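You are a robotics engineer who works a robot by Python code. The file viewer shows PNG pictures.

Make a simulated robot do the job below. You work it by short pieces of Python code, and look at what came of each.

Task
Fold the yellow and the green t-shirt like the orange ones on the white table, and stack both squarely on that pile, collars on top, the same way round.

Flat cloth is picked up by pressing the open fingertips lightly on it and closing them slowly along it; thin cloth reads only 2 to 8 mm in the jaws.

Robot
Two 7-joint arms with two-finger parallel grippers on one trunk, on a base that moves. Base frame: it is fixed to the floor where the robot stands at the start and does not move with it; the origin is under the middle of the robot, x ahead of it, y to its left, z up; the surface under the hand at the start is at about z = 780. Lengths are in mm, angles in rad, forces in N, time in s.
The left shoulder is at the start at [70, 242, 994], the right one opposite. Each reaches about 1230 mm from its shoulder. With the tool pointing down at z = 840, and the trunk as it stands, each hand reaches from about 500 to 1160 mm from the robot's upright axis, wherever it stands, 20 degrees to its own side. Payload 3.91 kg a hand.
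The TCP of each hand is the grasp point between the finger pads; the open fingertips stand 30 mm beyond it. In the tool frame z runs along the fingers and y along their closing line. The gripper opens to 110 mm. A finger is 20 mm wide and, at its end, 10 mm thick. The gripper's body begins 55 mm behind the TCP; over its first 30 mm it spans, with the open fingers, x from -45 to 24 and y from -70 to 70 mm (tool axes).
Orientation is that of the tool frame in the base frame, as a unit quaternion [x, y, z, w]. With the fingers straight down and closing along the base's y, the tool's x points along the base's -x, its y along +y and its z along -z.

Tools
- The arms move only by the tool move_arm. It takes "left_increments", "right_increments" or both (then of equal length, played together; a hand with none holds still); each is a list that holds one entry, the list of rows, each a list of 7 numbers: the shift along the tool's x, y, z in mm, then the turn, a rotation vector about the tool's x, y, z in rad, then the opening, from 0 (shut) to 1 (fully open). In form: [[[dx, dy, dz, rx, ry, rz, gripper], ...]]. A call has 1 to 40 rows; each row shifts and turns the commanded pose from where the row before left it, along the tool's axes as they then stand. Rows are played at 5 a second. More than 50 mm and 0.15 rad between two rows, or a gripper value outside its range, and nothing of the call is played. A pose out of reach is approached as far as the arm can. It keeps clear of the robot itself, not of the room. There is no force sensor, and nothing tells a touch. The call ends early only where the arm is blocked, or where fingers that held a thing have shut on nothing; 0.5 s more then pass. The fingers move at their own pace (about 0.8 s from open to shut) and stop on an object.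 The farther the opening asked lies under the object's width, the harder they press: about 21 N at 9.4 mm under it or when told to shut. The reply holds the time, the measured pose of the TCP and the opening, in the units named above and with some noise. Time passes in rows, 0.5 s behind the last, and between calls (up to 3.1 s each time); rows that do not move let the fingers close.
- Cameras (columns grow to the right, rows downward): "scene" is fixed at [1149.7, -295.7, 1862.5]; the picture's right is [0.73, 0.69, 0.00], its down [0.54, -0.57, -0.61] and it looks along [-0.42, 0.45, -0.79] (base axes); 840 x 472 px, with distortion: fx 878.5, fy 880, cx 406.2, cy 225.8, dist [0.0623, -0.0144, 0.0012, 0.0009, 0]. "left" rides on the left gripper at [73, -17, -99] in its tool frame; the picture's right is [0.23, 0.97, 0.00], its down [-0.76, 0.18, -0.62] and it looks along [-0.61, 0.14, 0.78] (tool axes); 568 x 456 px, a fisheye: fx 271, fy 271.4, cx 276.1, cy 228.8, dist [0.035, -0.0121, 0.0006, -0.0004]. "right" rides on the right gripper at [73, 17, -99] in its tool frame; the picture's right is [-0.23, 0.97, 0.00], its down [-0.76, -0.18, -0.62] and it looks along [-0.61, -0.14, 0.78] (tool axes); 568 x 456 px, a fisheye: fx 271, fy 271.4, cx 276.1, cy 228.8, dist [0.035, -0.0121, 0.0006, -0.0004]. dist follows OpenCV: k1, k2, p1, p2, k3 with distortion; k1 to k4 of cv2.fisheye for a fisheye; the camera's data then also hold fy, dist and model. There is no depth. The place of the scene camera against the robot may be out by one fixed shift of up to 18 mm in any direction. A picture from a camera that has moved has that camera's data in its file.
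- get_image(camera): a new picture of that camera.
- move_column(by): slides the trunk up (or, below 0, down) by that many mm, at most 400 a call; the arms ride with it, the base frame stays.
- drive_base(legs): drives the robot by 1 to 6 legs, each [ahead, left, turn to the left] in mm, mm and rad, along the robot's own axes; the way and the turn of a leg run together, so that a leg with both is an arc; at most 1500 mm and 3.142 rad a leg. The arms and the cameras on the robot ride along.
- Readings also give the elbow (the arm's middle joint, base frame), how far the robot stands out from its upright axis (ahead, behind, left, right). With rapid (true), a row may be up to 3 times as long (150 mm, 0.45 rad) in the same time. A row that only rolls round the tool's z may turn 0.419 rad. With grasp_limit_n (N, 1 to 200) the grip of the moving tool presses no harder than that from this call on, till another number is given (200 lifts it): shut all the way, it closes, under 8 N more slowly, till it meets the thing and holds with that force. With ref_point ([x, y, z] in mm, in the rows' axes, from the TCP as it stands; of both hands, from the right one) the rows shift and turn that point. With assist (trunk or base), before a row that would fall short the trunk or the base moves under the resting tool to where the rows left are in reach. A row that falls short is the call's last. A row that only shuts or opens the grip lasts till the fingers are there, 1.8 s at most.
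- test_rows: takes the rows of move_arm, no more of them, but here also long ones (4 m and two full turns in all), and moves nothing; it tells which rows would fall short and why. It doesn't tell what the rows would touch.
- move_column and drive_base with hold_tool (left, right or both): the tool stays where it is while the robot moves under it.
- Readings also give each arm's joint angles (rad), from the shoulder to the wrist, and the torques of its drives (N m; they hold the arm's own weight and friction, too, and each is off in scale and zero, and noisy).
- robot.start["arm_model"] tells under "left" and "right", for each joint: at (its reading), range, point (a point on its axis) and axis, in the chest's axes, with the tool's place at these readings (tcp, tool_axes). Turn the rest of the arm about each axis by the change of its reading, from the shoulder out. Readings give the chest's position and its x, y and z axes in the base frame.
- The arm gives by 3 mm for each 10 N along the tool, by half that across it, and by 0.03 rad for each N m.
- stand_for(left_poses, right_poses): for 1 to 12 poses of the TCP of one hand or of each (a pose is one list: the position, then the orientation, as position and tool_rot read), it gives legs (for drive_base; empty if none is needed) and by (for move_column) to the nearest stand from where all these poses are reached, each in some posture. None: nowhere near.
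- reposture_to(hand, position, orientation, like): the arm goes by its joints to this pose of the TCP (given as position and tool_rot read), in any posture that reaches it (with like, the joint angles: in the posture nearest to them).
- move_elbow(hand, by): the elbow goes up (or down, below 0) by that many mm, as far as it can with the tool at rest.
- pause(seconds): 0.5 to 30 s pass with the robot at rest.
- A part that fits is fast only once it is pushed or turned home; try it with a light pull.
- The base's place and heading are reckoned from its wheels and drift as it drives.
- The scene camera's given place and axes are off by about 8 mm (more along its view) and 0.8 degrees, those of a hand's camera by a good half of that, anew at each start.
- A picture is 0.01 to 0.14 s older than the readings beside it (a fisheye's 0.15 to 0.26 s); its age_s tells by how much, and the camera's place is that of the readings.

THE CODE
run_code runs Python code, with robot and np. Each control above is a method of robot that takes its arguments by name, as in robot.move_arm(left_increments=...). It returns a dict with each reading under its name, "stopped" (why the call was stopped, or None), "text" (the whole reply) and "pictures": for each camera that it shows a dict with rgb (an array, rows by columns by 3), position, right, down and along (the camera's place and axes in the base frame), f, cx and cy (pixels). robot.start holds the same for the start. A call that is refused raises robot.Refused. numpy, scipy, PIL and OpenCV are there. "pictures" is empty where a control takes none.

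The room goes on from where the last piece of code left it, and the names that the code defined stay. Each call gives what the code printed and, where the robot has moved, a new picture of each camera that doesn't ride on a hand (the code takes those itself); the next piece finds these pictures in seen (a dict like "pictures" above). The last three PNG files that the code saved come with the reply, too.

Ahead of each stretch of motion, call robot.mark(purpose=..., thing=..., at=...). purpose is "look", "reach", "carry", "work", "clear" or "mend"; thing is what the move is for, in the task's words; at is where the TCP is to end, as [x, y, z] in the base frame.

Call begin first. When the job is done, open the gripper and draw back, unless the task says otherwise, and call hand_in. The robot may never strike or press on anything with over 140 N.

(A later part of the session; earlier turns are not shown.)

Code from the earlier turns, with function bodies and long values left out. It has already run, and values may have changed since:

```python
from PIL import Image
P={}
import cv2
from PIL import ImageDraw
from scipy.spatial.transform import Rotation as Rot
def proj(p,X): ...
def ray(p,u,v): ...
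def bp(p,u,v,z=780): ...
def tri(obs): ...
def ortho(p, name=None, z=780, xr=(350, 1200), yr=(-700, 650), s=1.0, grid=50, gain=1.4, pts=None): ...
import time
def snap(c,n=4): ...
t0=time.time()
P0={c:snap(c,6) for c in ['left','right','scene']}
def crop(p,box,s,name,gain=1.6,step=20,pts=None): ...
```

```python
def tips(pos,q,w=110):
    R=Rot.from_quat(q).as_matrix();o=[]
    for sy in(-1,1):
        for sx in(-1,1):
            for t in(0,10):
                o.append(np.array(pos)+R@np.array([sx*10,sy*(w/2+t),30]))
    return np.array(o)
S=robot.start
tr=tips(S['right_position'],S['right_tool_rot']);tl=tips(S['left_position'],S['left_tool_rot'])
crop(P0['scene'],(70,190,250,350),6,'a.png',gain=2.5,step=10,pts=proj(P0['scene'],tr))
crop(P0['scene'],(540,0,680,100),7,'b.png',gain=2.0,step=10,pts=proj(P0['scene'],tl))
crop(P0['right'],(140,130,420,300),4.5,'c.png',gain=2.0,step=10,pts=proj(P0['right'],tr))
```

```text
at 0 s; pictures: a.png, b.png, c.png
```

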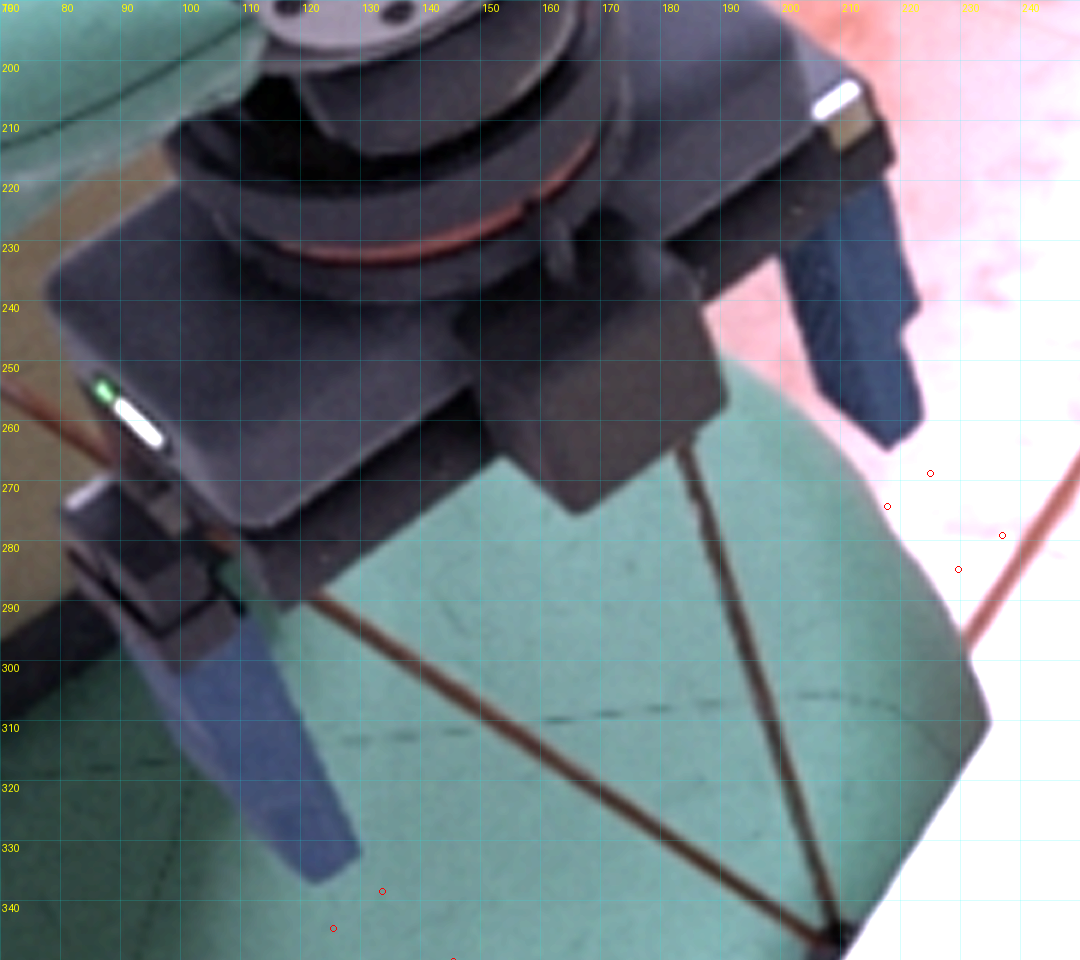

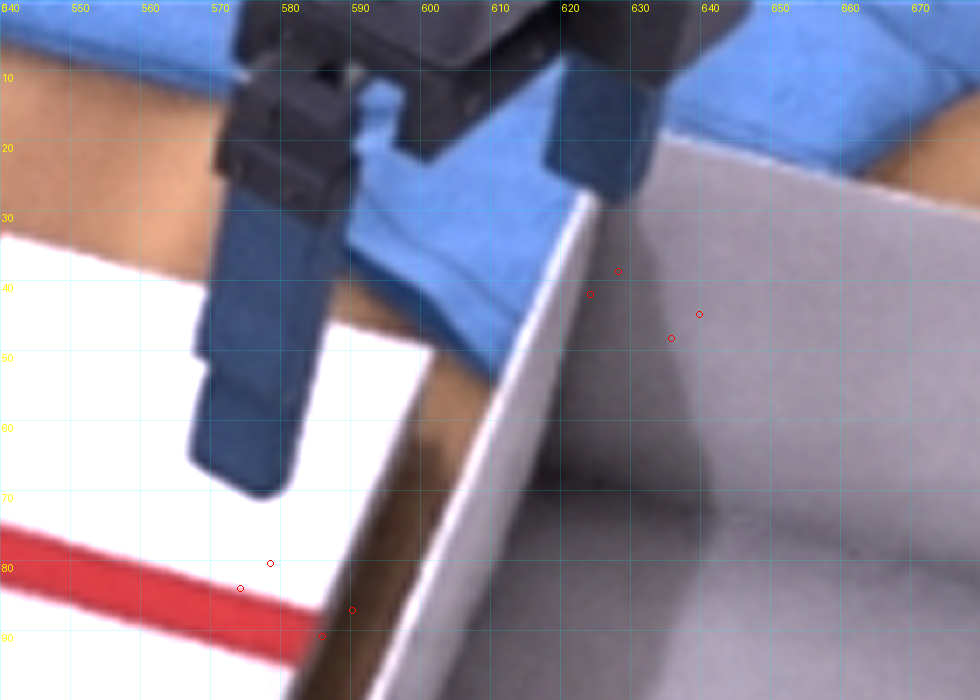

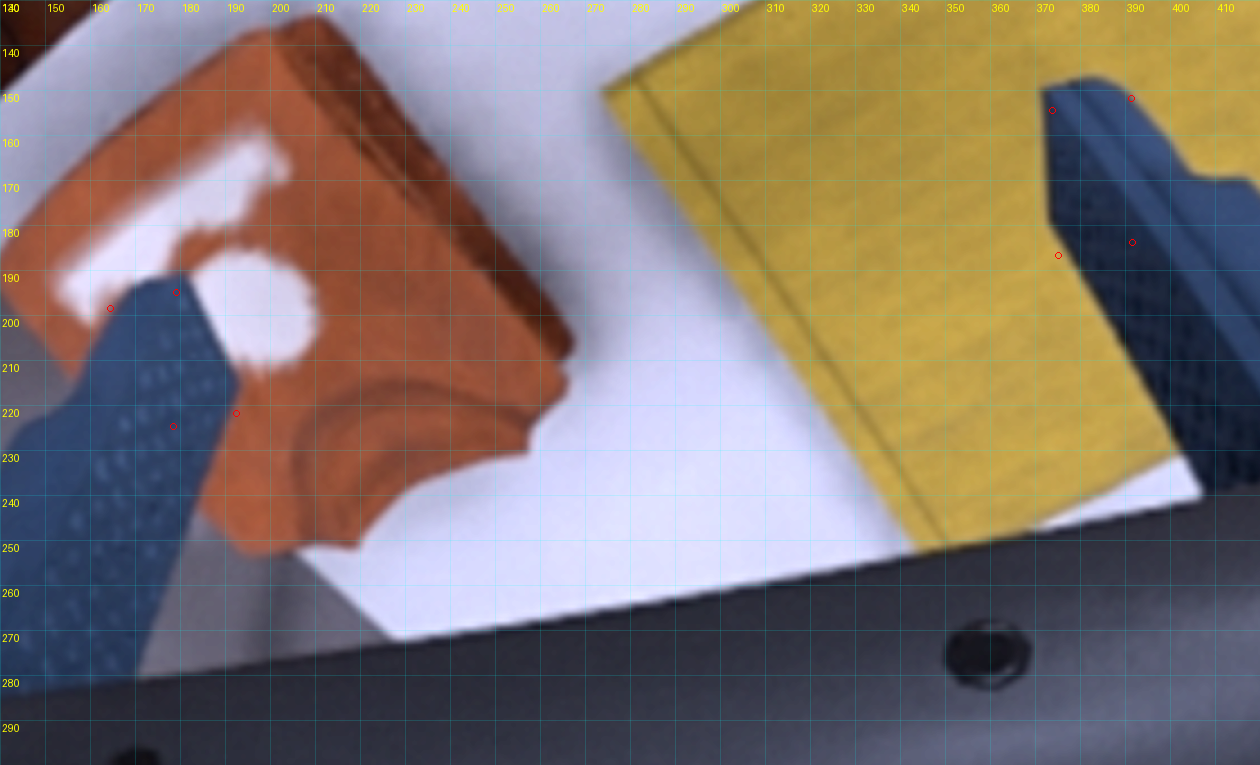

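```python
from scipy.optimize import least_squares
CAL={c:np.zeros(6) for c in['scene','left','right']}
def cal(p,c6=None):
    if p.get('caled'): return p
    c6=CAL[p['cam']] if c6 is None else c6
    R=np.stack([p['right'],p['down'],p['along']],1)
    U_,_,V_=np.linalg.svd(R);R=U_@V_
    q=dict(p);q['position']=p['position']+R@c6[:3];R2=R@Rot.from_rotvec(c6[3:]).as_matrix()
    q['right'],q['down'],q['along']=R2.T;q['caled']=True
    return q
def tipw(pos,q,sx,sy,t,w=110):
    return np.array(pos)+Rot.from_quat(q).as_matrix()@np.array([sx*9.5,sy*(w/2+t),30])
RP=(S['right_position'],S['right_tool_rot']);LP=(S['left_position'],S['left_tool_rot'])
KN=[(P0['scene'],tipw(*RP,-1,1,0),(218,265.2),1),(P0['scene'],tipw(*RP,1,1,0),(206.5,255),1),(P0['scene'],tipw(*RP,-1,-1,0),(130.3,332.2),1),(P0['scene'],tipw(*RP,-1,-1,9),(122.3,337.8),1),
(P0['scene'],tipw(*LP,-1,-1,9),(577.5,71.8),1),(P0['scene'],tipw(*LP,1,-1,9),(566.8,65.5),1),(P0['scene'],tipw(*LP,-1,1,0),(628.5,29.5),1),(P0['scene'],tipw(*LP,1,1,0),(617.5,23.5),1),
(P0['right'],tipw(*RP,1,1,0),(371.3,149.3),1.5),(P0['right'],tipw(*RP,-1,1,0),(373.2,179.5),1.5),(P0['right'],tipw(*RP,1,-1,0),(181.5,190.8),1.5),(P0['right'],tipw(*RP,-1,-1,0),(193,215.5),1.5),
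(P0['left'],tipw(*LP,1,-1,0),(170.7,153.3),1.5),(P0['left'],tipw(*LP,-1,-1,0),(169.5,185.5),1.5),(P0['left'],tipw(*LP,1,1,0),(372.8,195.8),1.5),(P0['left'],tipw(*LP,-1,1,0),(358.3,221.3),1.5)]
s_,r_,l_=P0['scene'],P0['right'],P0['left']
# name: (height above table, sigma, obs)
FT={'nsl_top':(4,3,[(s_,296,273.2),(r_,407.1,15.8)]),'nsl_bot':(4,3,[(s_,302.2,330.5),(r_,377.8,66.4)]),'n_pit':(4,3,[(s_,330,330.5),(r_,394.7,81.6)]),
'n_sh':(3,2,[(s_,383,265),(r_,462.4,65.8),(l_,42,27)]),'n_col':(3,2,[(s_,442.8,262.2),(r_,488.2,97.3),(l_,71.8,65.8)]),'f_col':(3,2,[(s_,506,284.2),(r_,495.6,142.4),(l_,90.2,127)]),
'f_sh':(3,2,[(s_,549.5,322.8),(r_,485.6,182.2),(l_,90.2,174.5)]),'f_pit':(4,3,[(s_,539,410.5),(l_,49.2,197.2)]),'fsl_bot':(4,3,[(s_,562.2,428.2),(l_,52.2,215.5)]),
'tab_fl':(0,1,[(s_,733.3,214.8),(l_,278.8,248)]),'g_sl':(10,15,[(s_,581.5,176.5),(l_,242,123.5),(r_,566,123.3)]),'g_hem2':(10,15,[(s_,525.5,231.3),(l_,144.3,105.5),(r_,528.5,121.5)])}
def BA(verbose=True):
    global ZT,FX
    names=list(FT);cams=['scene','left','right']
    x0=np.concatenate([CAL[c] for c in cams]+[[780]]+[tri([(cal(p),u,v) for p,u,v in FT[n][2]])[0] for n in names])
    def res(x):
        C={c:x[6*i:6*i+6] for i,c in enumerate(cams)};zt=x[18];o=[]
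        o+=list(C['scene'][:3]/14)+list(C['scene'][3:]/0.012)
        for c in cams[1:]: o+=list(C[c][:3]/4)+list(C[c][3:]/0.007)
        o.append((zt-780)/8)
        for p,X,uv,sg in KN: o+=list((proj(cal(p,C[p['cam']]),X)-uv)/sg)
        for i,n in enumerate(names):
            X=x[19+3*i:22+3*i];h,sg,obs=FT[n];o.append((X[2]-zt-h)/sg)
            for p,u,v in obs:o+=list((proj(cal(p,C[p['cam']]),X)-(u,v))/0.7)
        return np.array(o)
    s=least_squares(res,x0,x_scale='jac',loss='soft_l1');x=s.x
    cov=np.linalg.inv(s.jac.T@s.jac)
    for i,c in enumerate(cams):CAL[c]=x[6*i:6*i+6]
    ZT=x[18];FX={n:x[19+3*i:22+3*i] for i,n in enumerate(names)}
    if verbose:
        print('cost',s.cost,len(s.fun),'ZT',ZT,np.sqrt(cov[18,18]));print({c:CAL[c].round(4) for c in cams})
        for n in names:print(n,FX[n].round(1))
        print(np.abs(s.fun).max())
np.set_printoptions(suppress=True,precision=3,linewidth=160)
BA()
c=cal(s_)
A=bp(c,367.3,104.8,ZT);B=bp(c,135,470,ZT);Cc=bp(c,733.3,214.8,ZT);D_=bp(cal(r_),121.5,170.5,ZT);E_=bp(c,674,470,ZT)
print(A,B,Cc,D_,E_)
for a,b in[(A,B),(A,D_),(Cc,E_)]:print(np.degrees(np.arctan2(b[0]-a[0],a[1]-b[1])))
print(np.degrees(np.arctan2(Cc[1]-A[1],Cc[0]-A[0])))
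```

```text
cost 17.889099134558048 123 ZT 780.1348807313284 2.1920667984303286
{'scene': array([ 7.868, 18.839, 12.346, -0.003,  0.004,  0.005]), 'left': array([2.138, 0.371, 5.101, 0.003, 0.003, 0.   ]), 'right': array([-1.017,  3.334, -2.717, -0.003,  0.006,  0.008])}
nsl_top [545.1 129.6 784.4]
nsl_bot [622.1  70.5 783.8]
n_pit [649.7  97.  782.5]
n_sh [626.9 227.6 783.4]
n_col [687.8 291.6 782.2]
f_col [781.4 324.4 782.9]
f_sh [867.2 314.4 783.8]
f_pit [936.  199.2 782.3]
fsl_bot [974.3 198.1 787.1]
tab_fl [952.5 660.5 780.3]
g_sl [742.5 559.1 791.4]
g_hem2 [741.2 419.  782.6]
3.060007631552781
[374.744 451.258 780.135] [ 614.855 -206.147  780.135] [952.443 661.585 780.135] [ 688.35  -403.499  780.135] [1106.641  251.567  780.135]
20.06429852618869
20.14782770396045
20.609983173806224
20.005389980025985
at 0 s; pictures: none, as the robot has not moved
```

```python
TH=np.radians(20.1);RT=Rot.from_euler('z',TH).as_matrix()
def W(p): return np.asarray(p,float)@RT.T   # table(u,v,z)->base
def T(p): return np.asarray(p,float)@RT     # base->table
def top(p,name=None,z=783,ur=(450,1130),vr=(-680,330),s=1.3,grid=50,gain=1.4,pts=None,lines=None):
    p=cal(p)
    us=ur[1]-np.arange(int((ur[1]-ur[0])*s))/s; vs=vr[1]-np.arange(int((vr[1]-vr[0])*s))/s
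    V,U=np.meshgrid(vs,us); X=W(np.stack([U,V,np.full_like(U,z)],-1))
    M=proj(p,X).astype(np.float32)
    im=cv2.remap(p['rgb'],M[...,0],M[...,1],cv2.INTER_CUBIC);raw=im.copy()
    I=Image.fromarray(np.clip(im*float(gain),0,255).astype(np.uint8));D=ImageDraw.Draw(I,'RGBA')
    if grid:
        for x in range(int(np.ceil(ur[0]/grid)*grid),ur[1],grid):
            r=(ur[1]-x)*s; D.line([(0,r),(I.width,r)],fill=(0,255,255,80 if x%100==0 else 40)); D.text((2,r-10),str(x),fill=(255,0,0,255))
        for y in range(int(np.ceil(vr[0]/grid)*grid),vr[1],grid):
            c=(vr[1]-y)*s; D.line([(c,0),(c,I.height)],fill=(0,255,255,80 if y%100==0 else 40)); D.text((c+2,2),str(y),fill=(255,0,0,255))
    if pts is not None:
        for q in pts:
            c=(vr[1]-q[1])*s;r=(ur[1]-q[0])*s;D.ellipse([c-3,r-3,c+3,r+3],outline=(255,0,0,255))
    if lines is not None:
        for L in lines: D.line([((vr[1]-q[1])*s,(ur[1]-q[0])*s) for q in L],fill=(255,0,255,200))
    if name: I.save(name)
    return I
def tb(p,u,v,z=783): return T(bp(cal(p),u,v,z))
def tt(obs):
    X,e=tri([(cal(p),u,v) for p,u,v in obs]);return T(X).round(1),np.round(e,1)
for n in FX:print(n,T(FX[n]).round(0))
print('hem n',tb(r_,273.6,151.1),'far sleeve tip',tb(s_,617,390.2,786))
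print([T(k).round(0) for k in(A,B,Cc,D_,E_)])
top(s_,'a.png');top(r_,'b.png',gain=1.7);top(r_,'c.png',z=825,ur=(480,860),vr=(-680,-330),s=3,gain=1.9,grid=20)
```

```text
nsl_top [556. -66. 784.]
nsl_bot [ 608. -148.  784.]
n_pit [ 643. -132.  783.]
n_sh [667.  -2. 783.]
n_col [746.  37. 782.]
f_col [845.  36. 783.]
f_sh [922.  -3. 784.]
f_pit [ 947. -135.  782.]
fsl_bot [ 983. -149.  787.]
tab_fl [1121.  293.  780.]
g_sl [889. 270. 791.]
g_hem2 [840. 139. 783.]
hem n [ 645.966 -361.037  783.   ] far sleeve tip [1033.665  -68.26   786.   ]
[array([507., 295., 780.]), array([ 507., -405.,  780.]), array([1122.,  294.,  780.]), array([ 508., -615.,  780.]), array([1126., -144.,  780.])]
at 0 s; pictures: a.png, b.png, c.png
```

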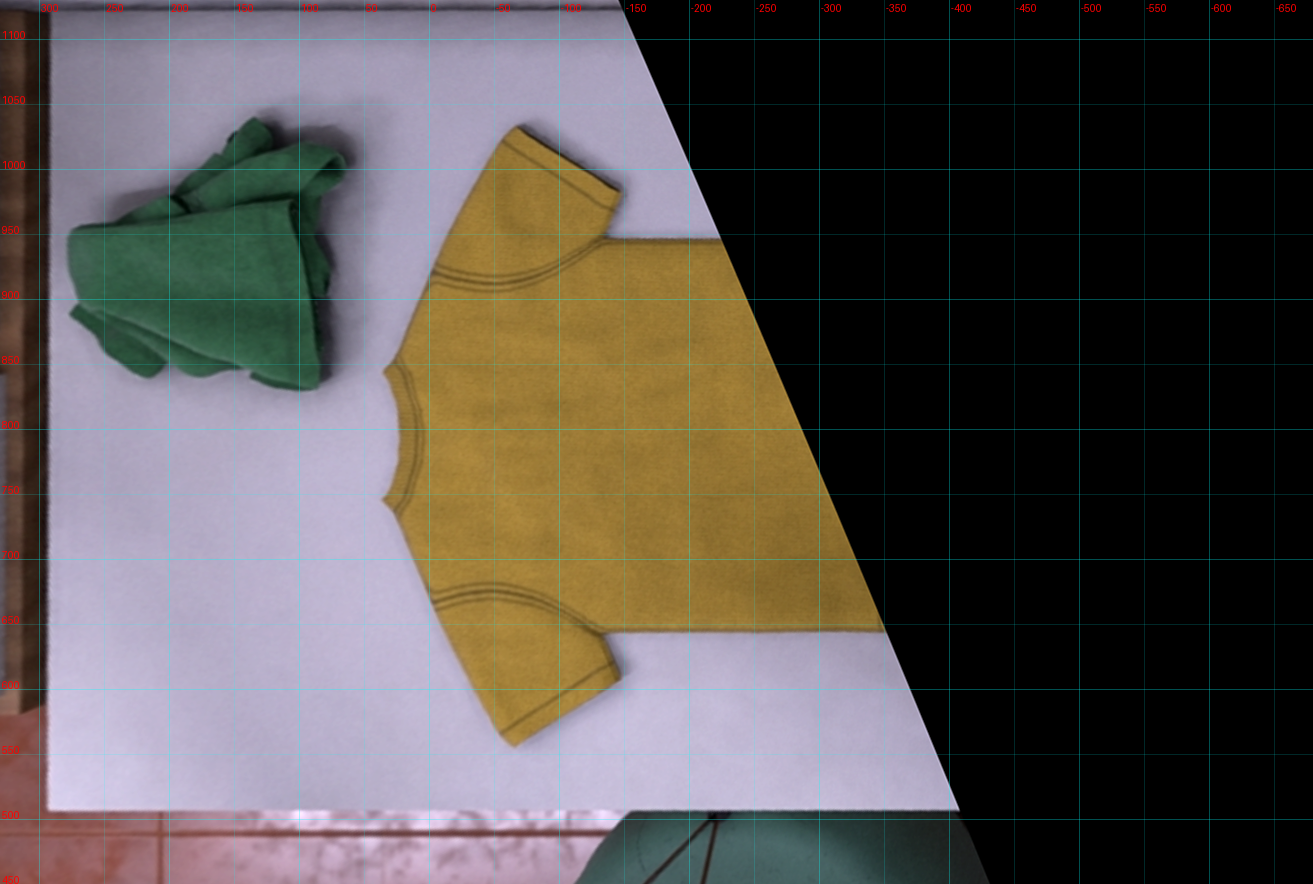

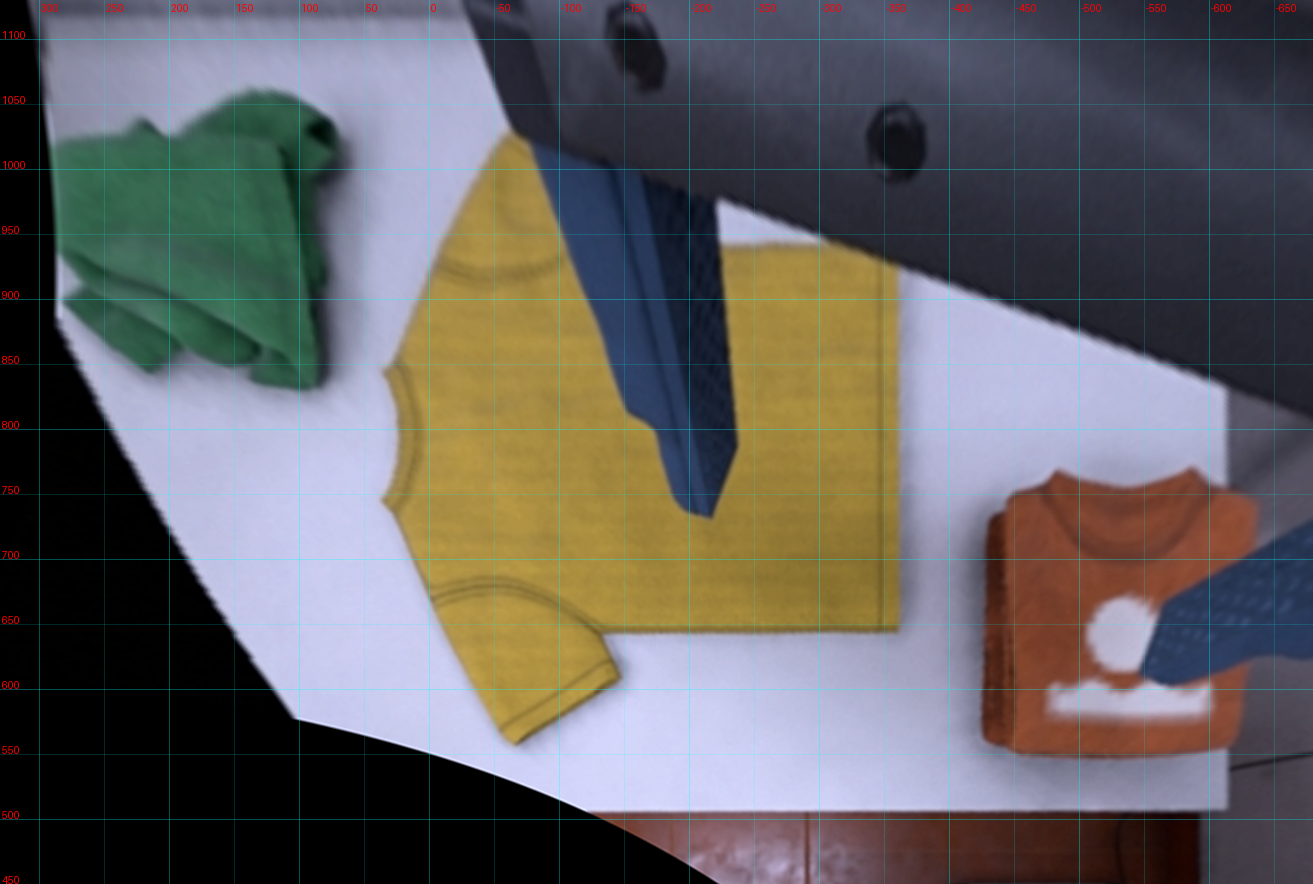

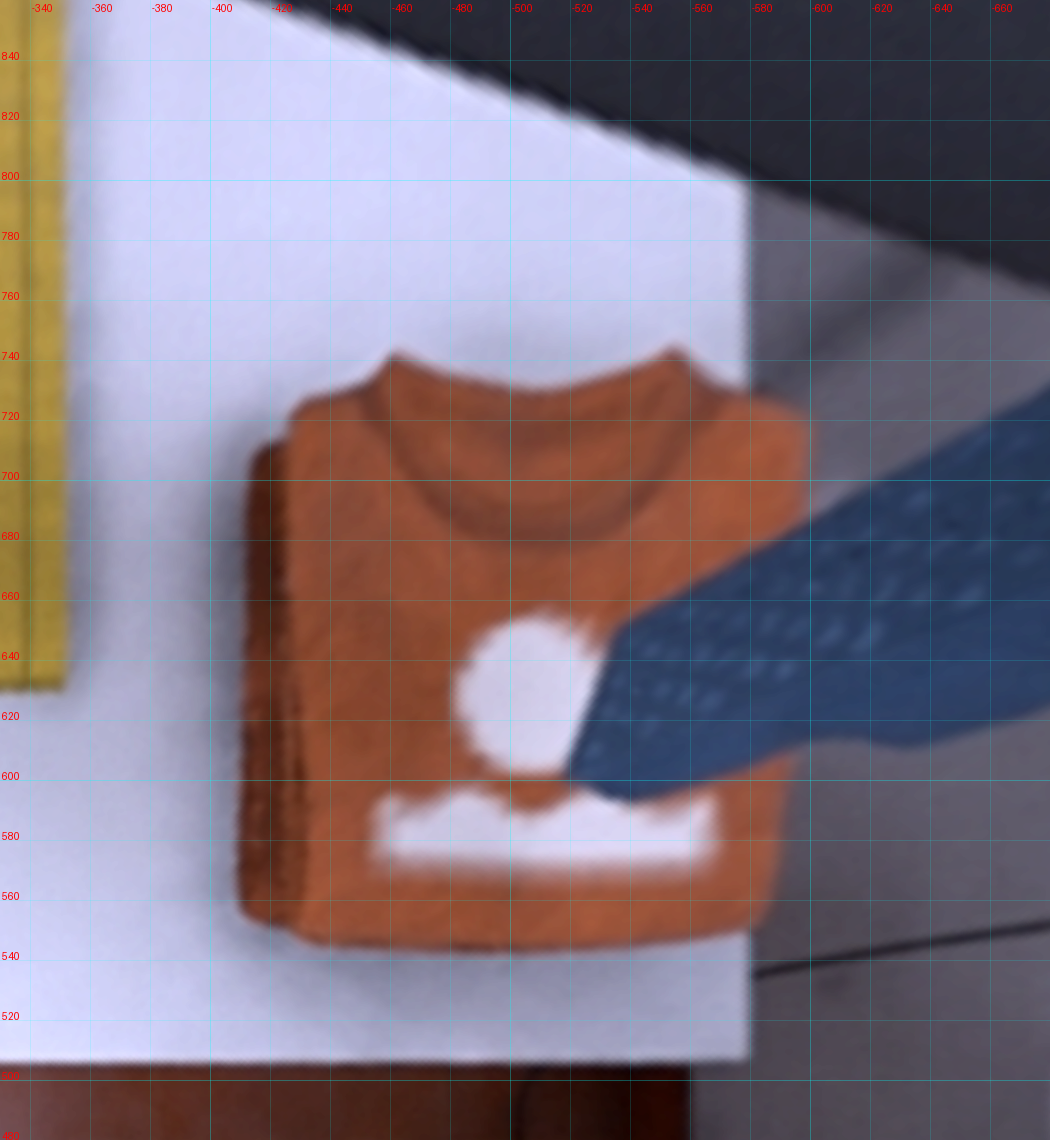

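```python
from scipy.spatial.transform import Slerp
from scipy.interpolate import PchipInterpolator
RTr=Rot.from_euler('z',TH)
R0=Rot.from_quat([0,1,0,0])   # in table frame: tool x=-u, y=+v, z down
def ori(yaw=0,tu=0,tv=0):
    # yaw about z (deg); tu>0 leans the hand's body toward +u; tv>0 leans it toward +v
    lean=Rot.from_rotvec(np.radians([-tv,tu,0]))
    return lean*Rot.from_euler('z',yaw,degrees=True)*R0
TZ=30.
def tipof(pos,R): return pos+R.apply([0,0,TZ])
# state is kept as fingertip centre (table frame), orientation (table frame), opening in mm
def from_read(r,h):
    R=RTr.inv()*Rot.from_quat(r[h+'_tool_rot']);return (tipof(T(r[h+'_position']),R),R,r[h+'_grip_width'])
CMD={h:from_read(S,h) for h in('left','right')}
LAST=S
def tcp(st): return W(st[0]-st[1].apply([0,0,TZ]))
def path(st,wps,smooth=True):
    # wps: (pos,R,grip,nrows); None keeps the former value
    Ps=[np.array(st[0],float)];Rs=[st[1]];Gs=[st[2]];ts=[0]
    for p,R,g,n in wps:
        Ps.append(Ps[-1] if p is None else np.array(p,float));Rs.append(Rs[-1] if R is None else R);Gs.append(Gs[-1] if g is None else g);ts.append(ts[-1]+n)
    t=np.arange(1,ts[-1]+1)
    if smooth and len(ts)>2: Pp=PchipInterpolator(ts,np.array(Ps))(t)
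    else: Pp=np.stack([np.interp(t,ts,np.array(Ps)[:,i]) for i in range(3)],1)
    Rr=Slerp(ts,Rot.concatenate(Rs))(t);G=np.interp(t,ts,Gs)
    return [(Pp[i],Rr[i],G[i]) for i in range(len(t))]
def rows(st,seq):
    o=[]
    for q in seq:
        a=st[0]-st[1].apply([0,0,TZ]);b=q[0]-q[1].apply([0,0,TZ])
        d=st[1].inv().apply(b-a);rv=(st[1].inv()*q[1]).as_rotvec()
        o.append([float(x) for x in list(d)+list(rv)+[np.clip(q[2]/110,0,1)]]);st=q
    return o
def chk(rw):
    a=np.array(rw);return round(np.linalg.norm(a[:,:3],axis=1).max(),1),round(np.linalg.norm(a[:,3:6],axis=1).max(),3)
def show(r):
    for h in('left','right'):
        m=from_read(r,h);c=CMD[h]
        print(h,'tip',m[0].round(1),'err',(m[0]-c[0]).round(1),'ang',round((m[1].inv()*c[1]).magnitude(),3),'grip',m[2],'\n   q',r[h+'_joint angles'],'tq',r[h+'_joint torques'],'elb',T(r[h+'_elbow']).round(0))
    print('t',r['t'],'stopped',r['stopped'])
def go(left=None,right=None,quiet=False,**kw):
    global LAST
    sq={h:list(s) for h,s in(('left',left),('right',right)) if s}
    n=max(len(s) for s in sq.values())
    for h in sq: sq[h]+=[sq[h][-1]]*(n-len(sq[h]))
    for h in sq:
        m=chk(rows(CMD[h],sq[h]));k=3 if kw.get('rapid') else 1
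        assert m[0]<=50*k and m[1]<=0.15*k,(h,m)
    for i in range(0,n,40):
        a={h+'_increments':[rows(CMD[h],sq[h][i:i+40])] for h in sq}
        r=robot.move_arm(**a,**kw);LAST=r
        for h in sq: CMD[h]=sq[h][i:i+40][-1]
        if r['stopped']: print(r['text']);break
    if not quiet: show(r)
    return r
def test(left=None,right=None):
    a={h+'_increments':[rows(CMD[h],s)] for h,s in(('left',left),('right',right)) if s}
    r=robot.test_rows(**a);print(r['text']);return r
def keyposes(L): return [(np.array(p,float),R,40) for p,R in L]
def mark(purpose,thing,st): robot.mark(purpose=purpose,thing=thing,at=[float(x) for x in tcp(st).round(0)])
Lk=keyposes([((580,-68,850),ori(-90)),((580,-68,780),ori(-90)),((712,-68,880),ori(-90,20)),((815,-68,800),ori(-90,45)),((850,-68,870),ori(-90,20)),((1010,-68,850),ori(-90)),((1010,-68,780),ori(-90)),((880,-68,880),ori(-90,-20)),((775,-68,800),ori(-90,-45))])
Rk=keyposes([((664,-345,850),ori(-90)),((664,-345,780),ori(-90)),((712,-345,815),ori(-90,20)),((740,-345,800),ori(-90,50)),((780,-345,870),ori(-90,20)),((925,-345,850),ori(-90)),((925,-345,780),ori(-90)),((880,-345,815),ori(-90,-20)),((850,-345,800),ori(-90,-50))])
r=test(Lk,Rk)
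print({k:v for k,v in r.items() if k!='text'})
```

```text
every row is in reach
{'stopped': None, 'every row is in reach': '', 'pictures': {}}
at 0 s; pictures: scene
```

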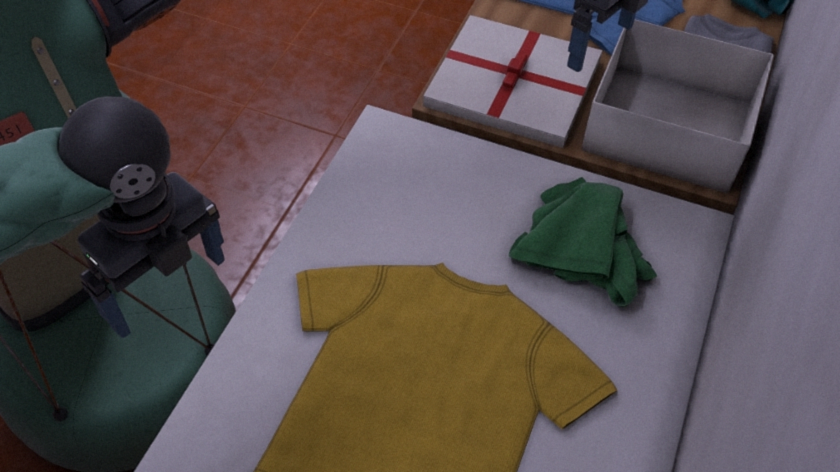

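```python
L=path(CMD['left'],[((600,-45,905),ori(-90),40,12)])
Rr=path(CMD['right'],[((655,-345,1010),ori(-90),70,12)])
robot.mark(purpose='reach',thing='yellow t-shirt',at=[float(x) for x in W((580,-68,810))])
go(L,Rr)
P1={c:snap(c,4) for c in ['left','right','scene']}
crop(P1['right'],(0,0,568,330),2.4,'a.png',gain=1.8);crop(P1['left'],(0,0,568,330),2.4,'b.png',gain=1.5)
top(P1['right'],'c.png',z=820,ur=(480,860),vr=(-680,-330),s=3,gain=1.9,grid=20)
```

```text
left tip [598.7 -46.  906.8] err [-1.3 -1.   1.8] ang 0.005 grip 40.3 
   q [2.206, 0.84, -1.988, 2.236, 1.937, -1.388, 0.056] tq [34.98, -11.18, 16.16, -6.19, -0.3, -0.28, 0.08] elb [ 580.  450. 1211.]
right tip [ 654.  -346.1 1011.1] err [-1.  -1.1  1.1] ang 0.003 grip 70.5 
   q [2.112, 0.628, -1.812, 1.785, -1.134, 1.566, -0.82] tq [43.15, -5.41, 14.61, -6.96, -0.33, 0.2, -0.1] elb [ 256. -660. 1223.]
t 3.6 stopped None
at 4 s; pictures: scene, a.png, b.png, c.png
```

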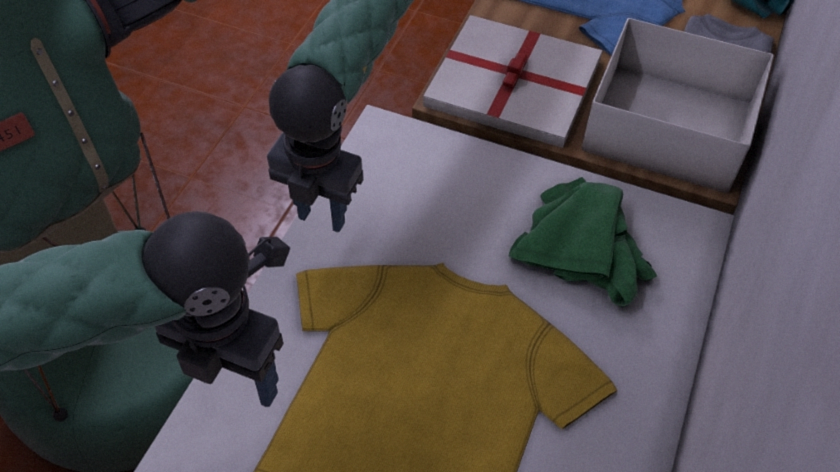

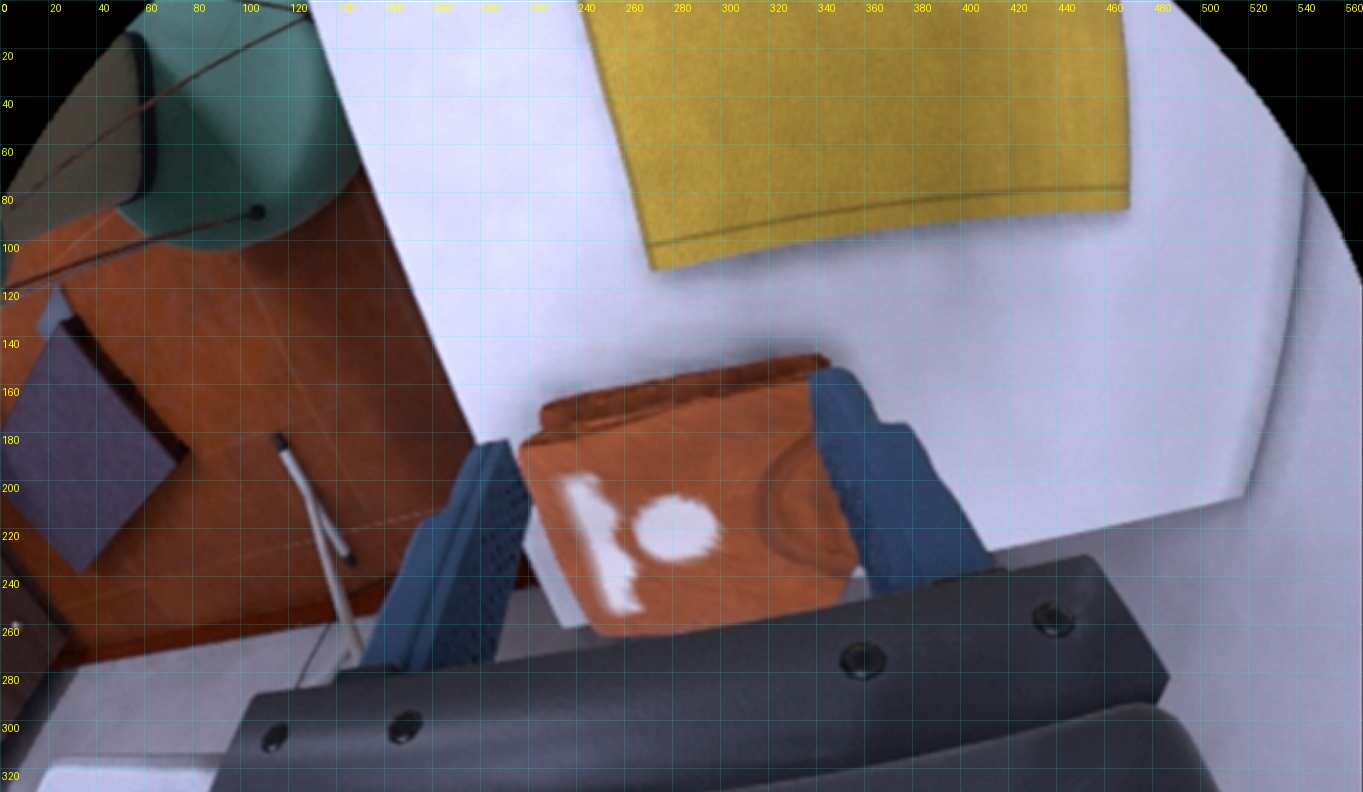

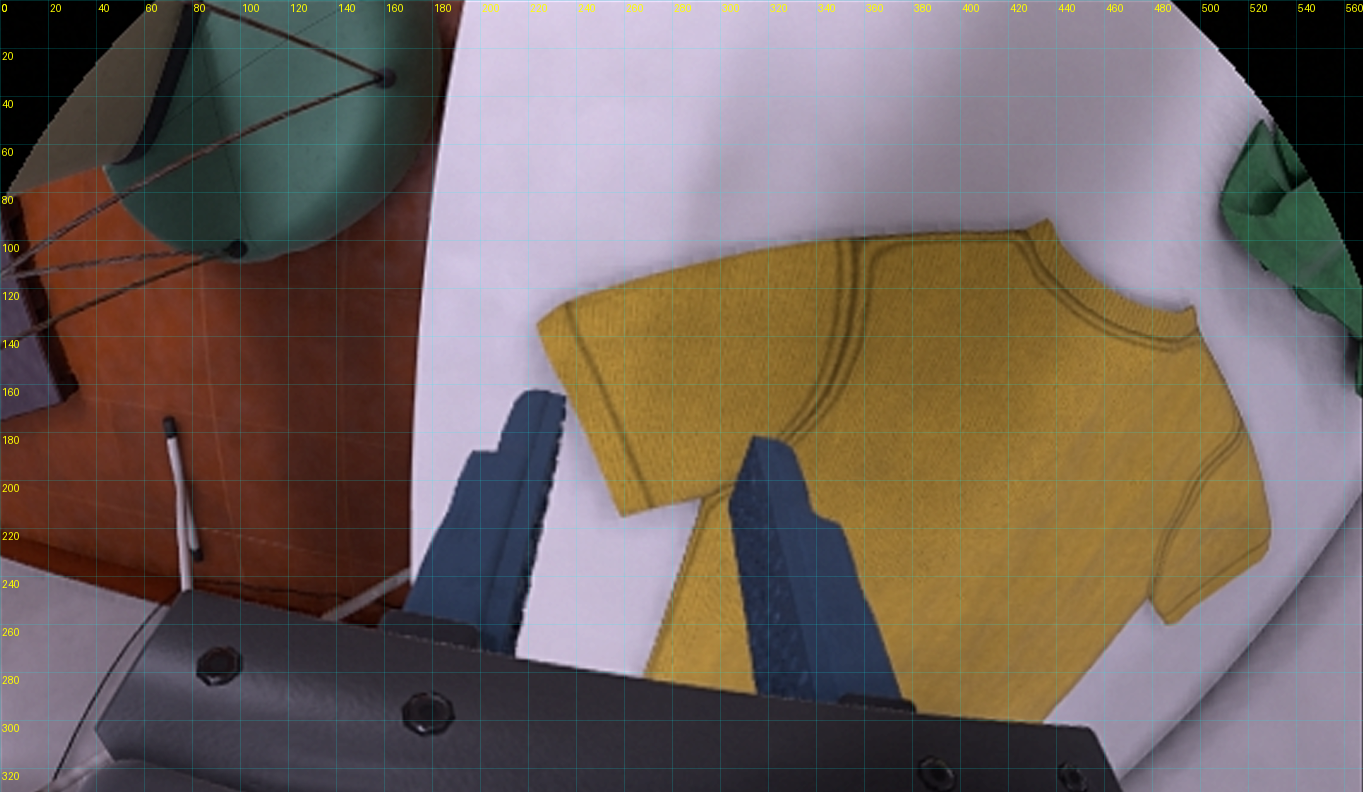

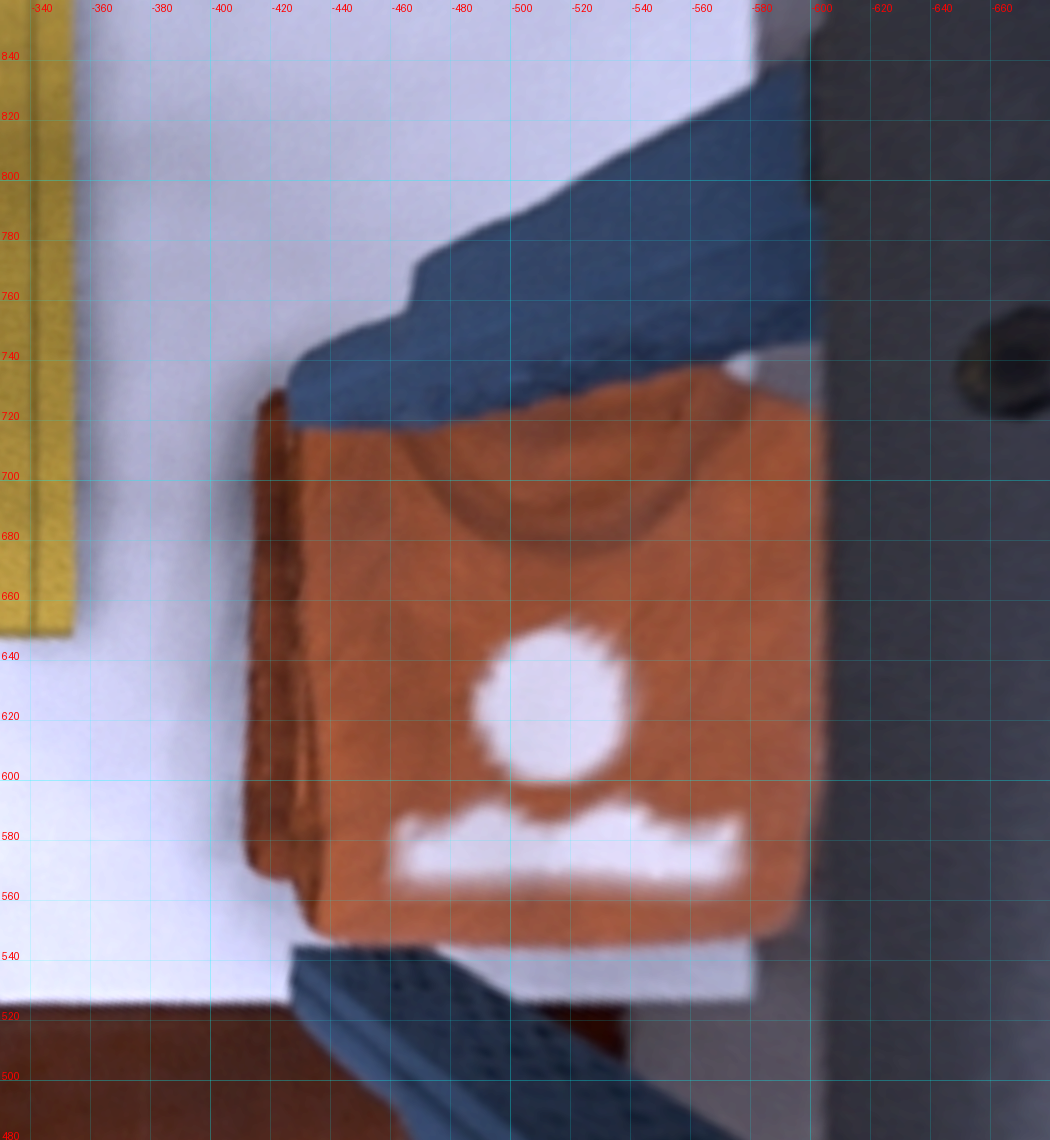

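```python
r1,l1=P1['right'],P1['left']
for n,uv in dict(nsl_top=(223.3,135.8),nsl_bot=(259.2,215.8),n_sh=(355.8,99.2),n_col=(436.3,90.8),f_col=(497.5,127.5),f_pit=(478.8,249.2),fsl_bot=(486.3,260.8),f_sh=(517.5,177)).items(): FT[n][2].append((l1,*uv))
FT['hem_n']=(3,2,[(r_,273.6,151.1),(r1,271.7,112.9)])
FT['tab_nr']=(0,1,[(r_,121.5,170.5),(r1,234.6,261.7)])
FT['circ']=(40,30,[(r_,196.3,198.5),(r1,282.1,220)])
BA()
for n in FX:print(n,T(FX[n]).round(0))
print(tb(r1,470.8,87.1),tb(r1,518.8,206.7,780))
zp=T(FX['circ'])[2]
a=top(r_,None,z=zp,ur=(500,800),vr=(-640,-380),s=2.6,gain=1.9,grid=20);b=top(r1,None,z=zp,ur=(500,800),vr=(-640,-380),s=2.6,gain=1.9,grid=20)
def side(ims,name):
    I=Image.new('RGB',(sum(i.width for i in ims),max(i.height for i in ims)));x=0
    for i in ims:I.paste(i,(x,0));x+=i.width
    I.save(name)
side([a,b],'a.png')
crop(r1,(200,130,380,280),7,'b.png',gain=2.2,step=0)
```

```text
cost 25.502523138008 154 ZT 778.7295189352828 1.3315445742645575
{'scene': array([13.567, 17.007,  8.767, -0.005, -0.002,  0.006]), 'left': array([ 1.492,  1.087,  4.227,  0.008,  0.008, -0.001]), 'right': array([-0.621,  3.461, -3.189, -0.003,  0.003,  0.005])}
nsl_top [544.4 128.  784.4]
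nsl_bot [622.1  68.3 785.2]
n_pit [649.1  96.  781.6]
n_sh [626.5 227.  782.5]
n_col [686.8 290.5 780.5]
f_col [780.8 323.8 780.9]
f_sh [867.6 312.9 783.3]
f_pit [936.2 200.  779.9]
fsl_bot [974.5 198.4 784.2]
tab_fl [951.7 661.4 778.5]
g_sl [741.6 559.4 788.9]
g_hem2 [740.5 418.7 780.8]
hem_n [ 730.3 -118.9  782.3]
tab_nr [ 689.7 -407.7  778.6]
circ [ 761.9 -259.6  829.1]
2.8161643055364447
nsl_top [555. -67. 784.]
nsl_bot [ 608. -150.  785.]
n_pit [ 643. -133.  782.]
n_sh [666.  -2. 783.]
n_col [745.  37. 781.]
f_col [845.  36. 781.]
f_sh [922.  -4. 783.]
f_pit [ 948. -134.  780.]
fsl_bot [ 983. -149.  784.]
tab_fl [1121.  294.  778.]
g_sl [889. 270. 789.]
g_hem2 [839. 139. 781.]
hem_n [ 645. -363.  782.]
tab_nr [ 508. -620.  779.]
circ [ 626. -506.  829.]
[ 944.501 -361.962  783.   ] [1125.533 -617.921  780.   ]
at 4 s; pictures: a.png, b.png
```

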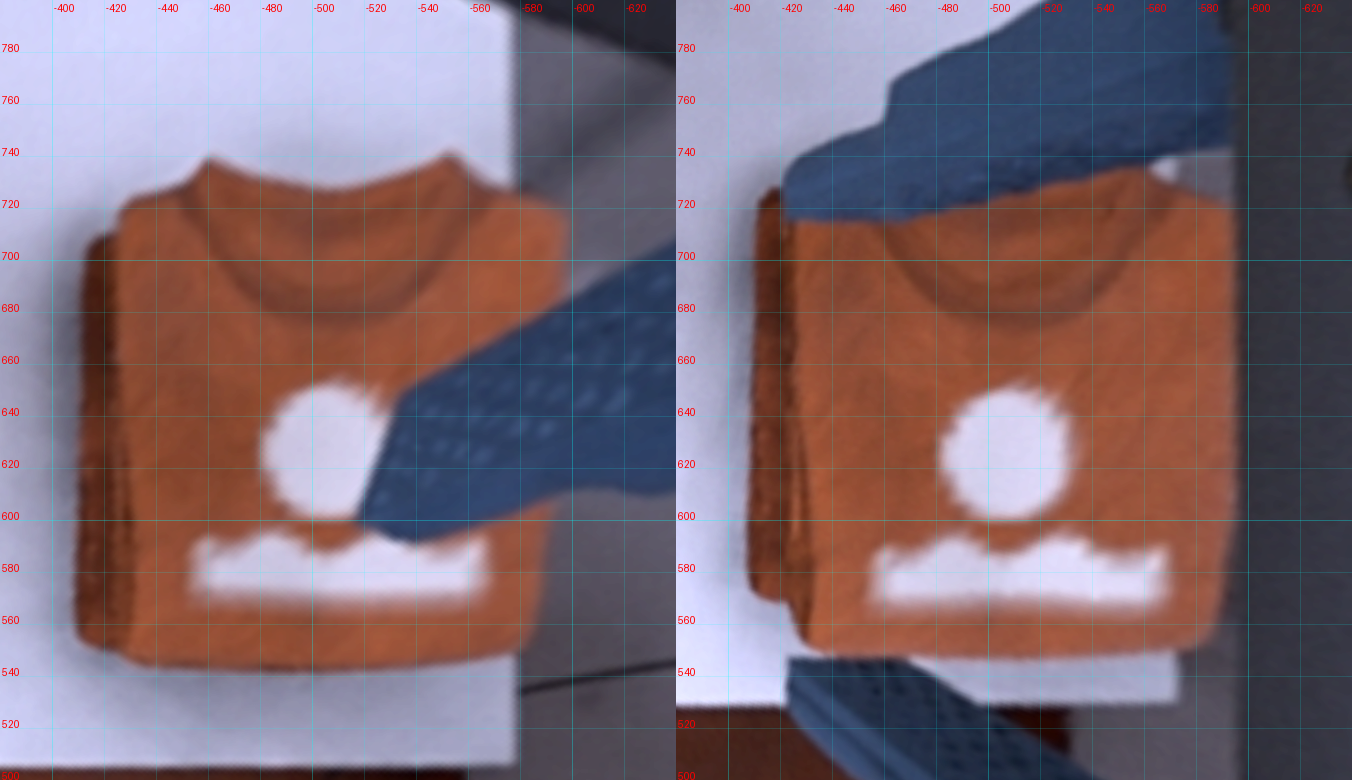

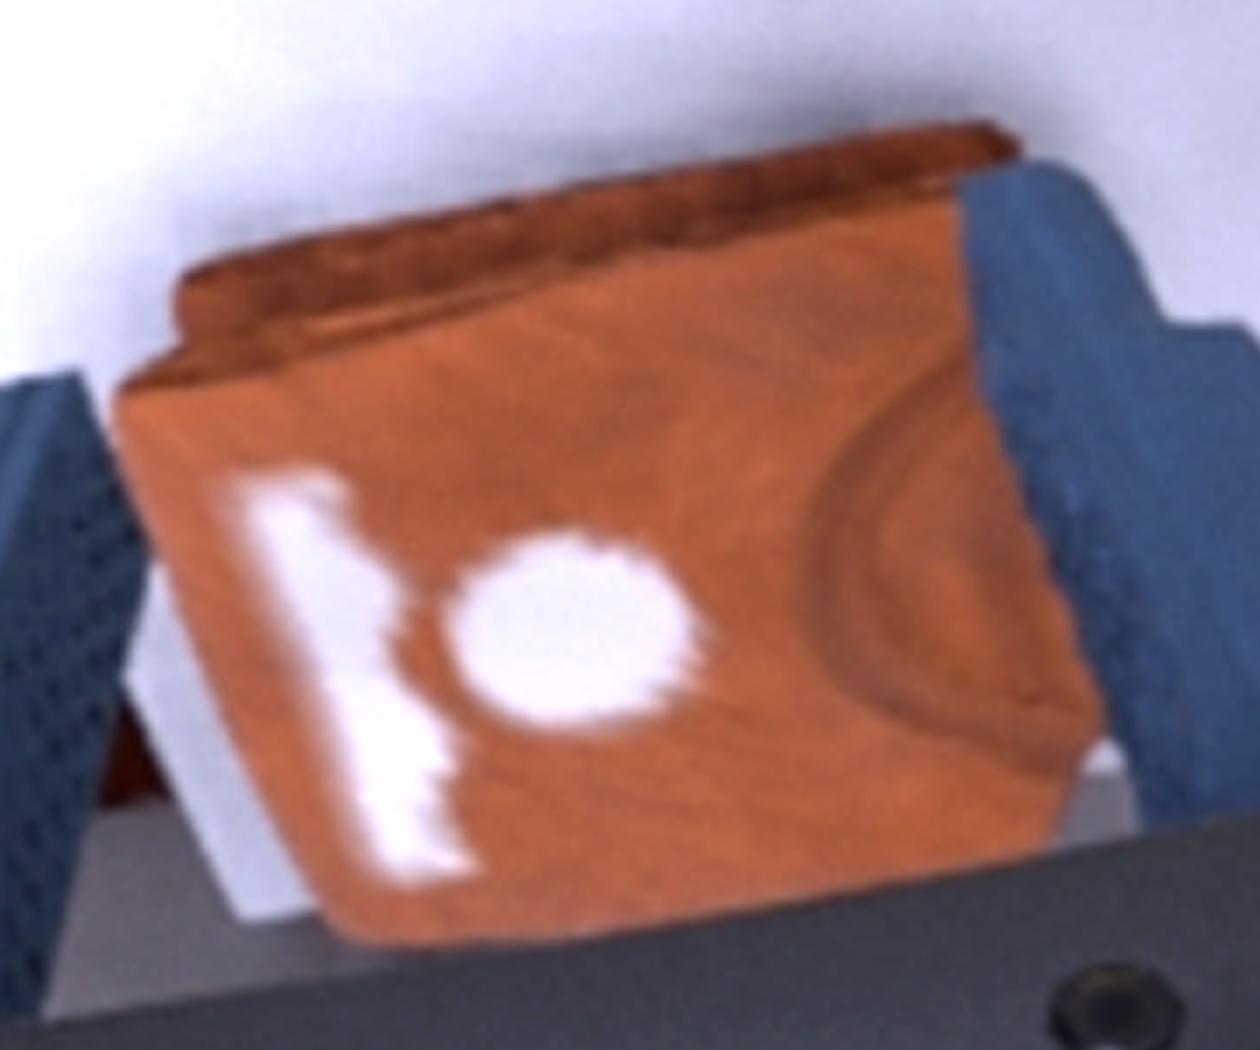

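```python
L=path(CMD['left'],[((584,-71,830),ori(-90),40,5),((584,-71,790),None,None,3),((584,-71,780),None,None,3)])
Rr=path(CMD['right'],[((666,-347,850),ori(-90),32,5),((666,-347,790),None,None,3),((666,-347,780),None,None,3)])
go(L,Rr)
def hands(name='h.png',box=(130,90,450,330),s=2.2,gl=1.5,gr=1.8,n=3):
    Q={c:snap(c,n) for c in ['left','right']}
    side([crop(Q['left'],box,s,None,gain=gl,step=0),crop(Q['right'],box,s,None,gain=gr,step=0)],name);return Q
Q=hands()
```

```text
left tip [582.7 -71.6 782.7] err [-1.3 -0.6  2.7] ang 0.005 grip 40.2 
   q [2.054, 0.757, -2.082, 2.276, 1.73, -1.23, 0.185] tq [36.79, -8.08, 15.06, -3.3, -0.28, -0.2, 0.05] elb [ 622.  402. 1171.]
right tip [ 664.6 -347.5  782.4] err [-1.4 -0.5  2.4] ang 0.006 grip 32.5 
   q [1.899, 0.621, -1.96, 1.864, -1.37, 1.312, -0.759] tq [43.18, -2.64, 14.32, -4.28, -0.26, 0.29, -0.07] elb [ 297. -672. 1129.]
t 6.1 stopped None
at 6 s; pictures: scene, h.png
```

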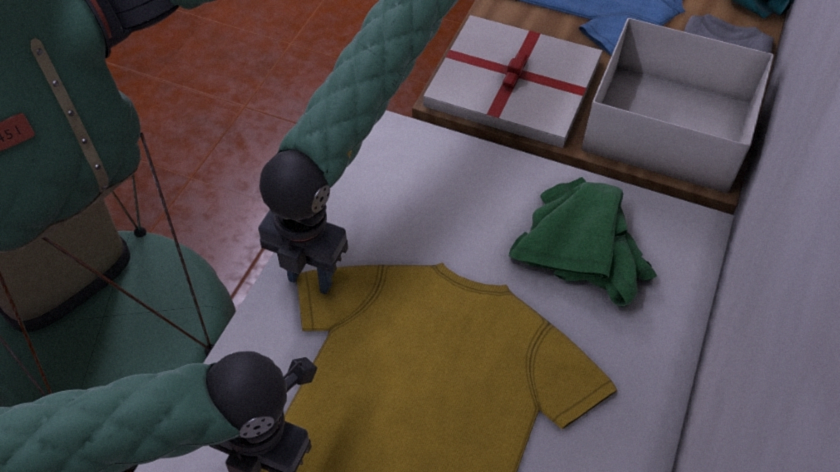

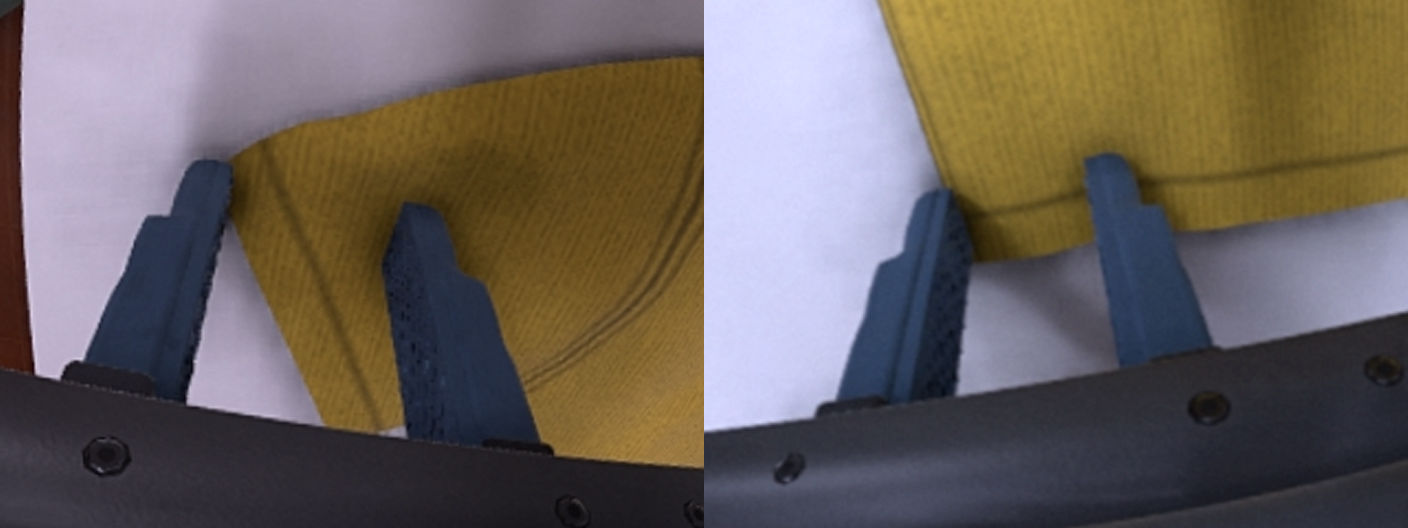

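```python
robot.mark(purpose='work',thing='yellow t-shirt',at=[float(x) for x in W((815,-70,830))])
L=path(CMD['left'],[((584,-71,778),None,40,1),((601,-71,778),None,5,6),(None,None,0,1),(None,None,0,1)],smooth=False)
Rr=path(CMD['right'],[((666,-347,778),None,32,1),((679,-347,778),None,5,6),(None,None,0,1),(None,None,0,1)],smooth=False)
go(L,Rr)
Q=hands()
```

```text
left tip [600.  -72.  782.3] err [-1.  -1.   4.3] ang 0.004 grip 3.6 
   q [2.046, 0.764, -2.08, 2.243, 1.73, -1.237, 0.147] tq [35.66, -6.88, 13.73, -2.64, -0.33, -0.53, 0.17] elb [ 622.  405. 1166.]
right tip [ 678.5 -347.5  782. ] err [-0.5 -0.5  4. ] ang 0.008 grip 4.0 
   q [1.892, 0.604, -1.955, 1.833, -1.375, 1.311, -0.766] tq [41.58, -3.48, 12.69, -2.45, -0.64, -0.04, -0.18] elb [ 304. -667. 1127.]
t 8.5 stopped None
at 9 s; pictures: scene, h.png
```

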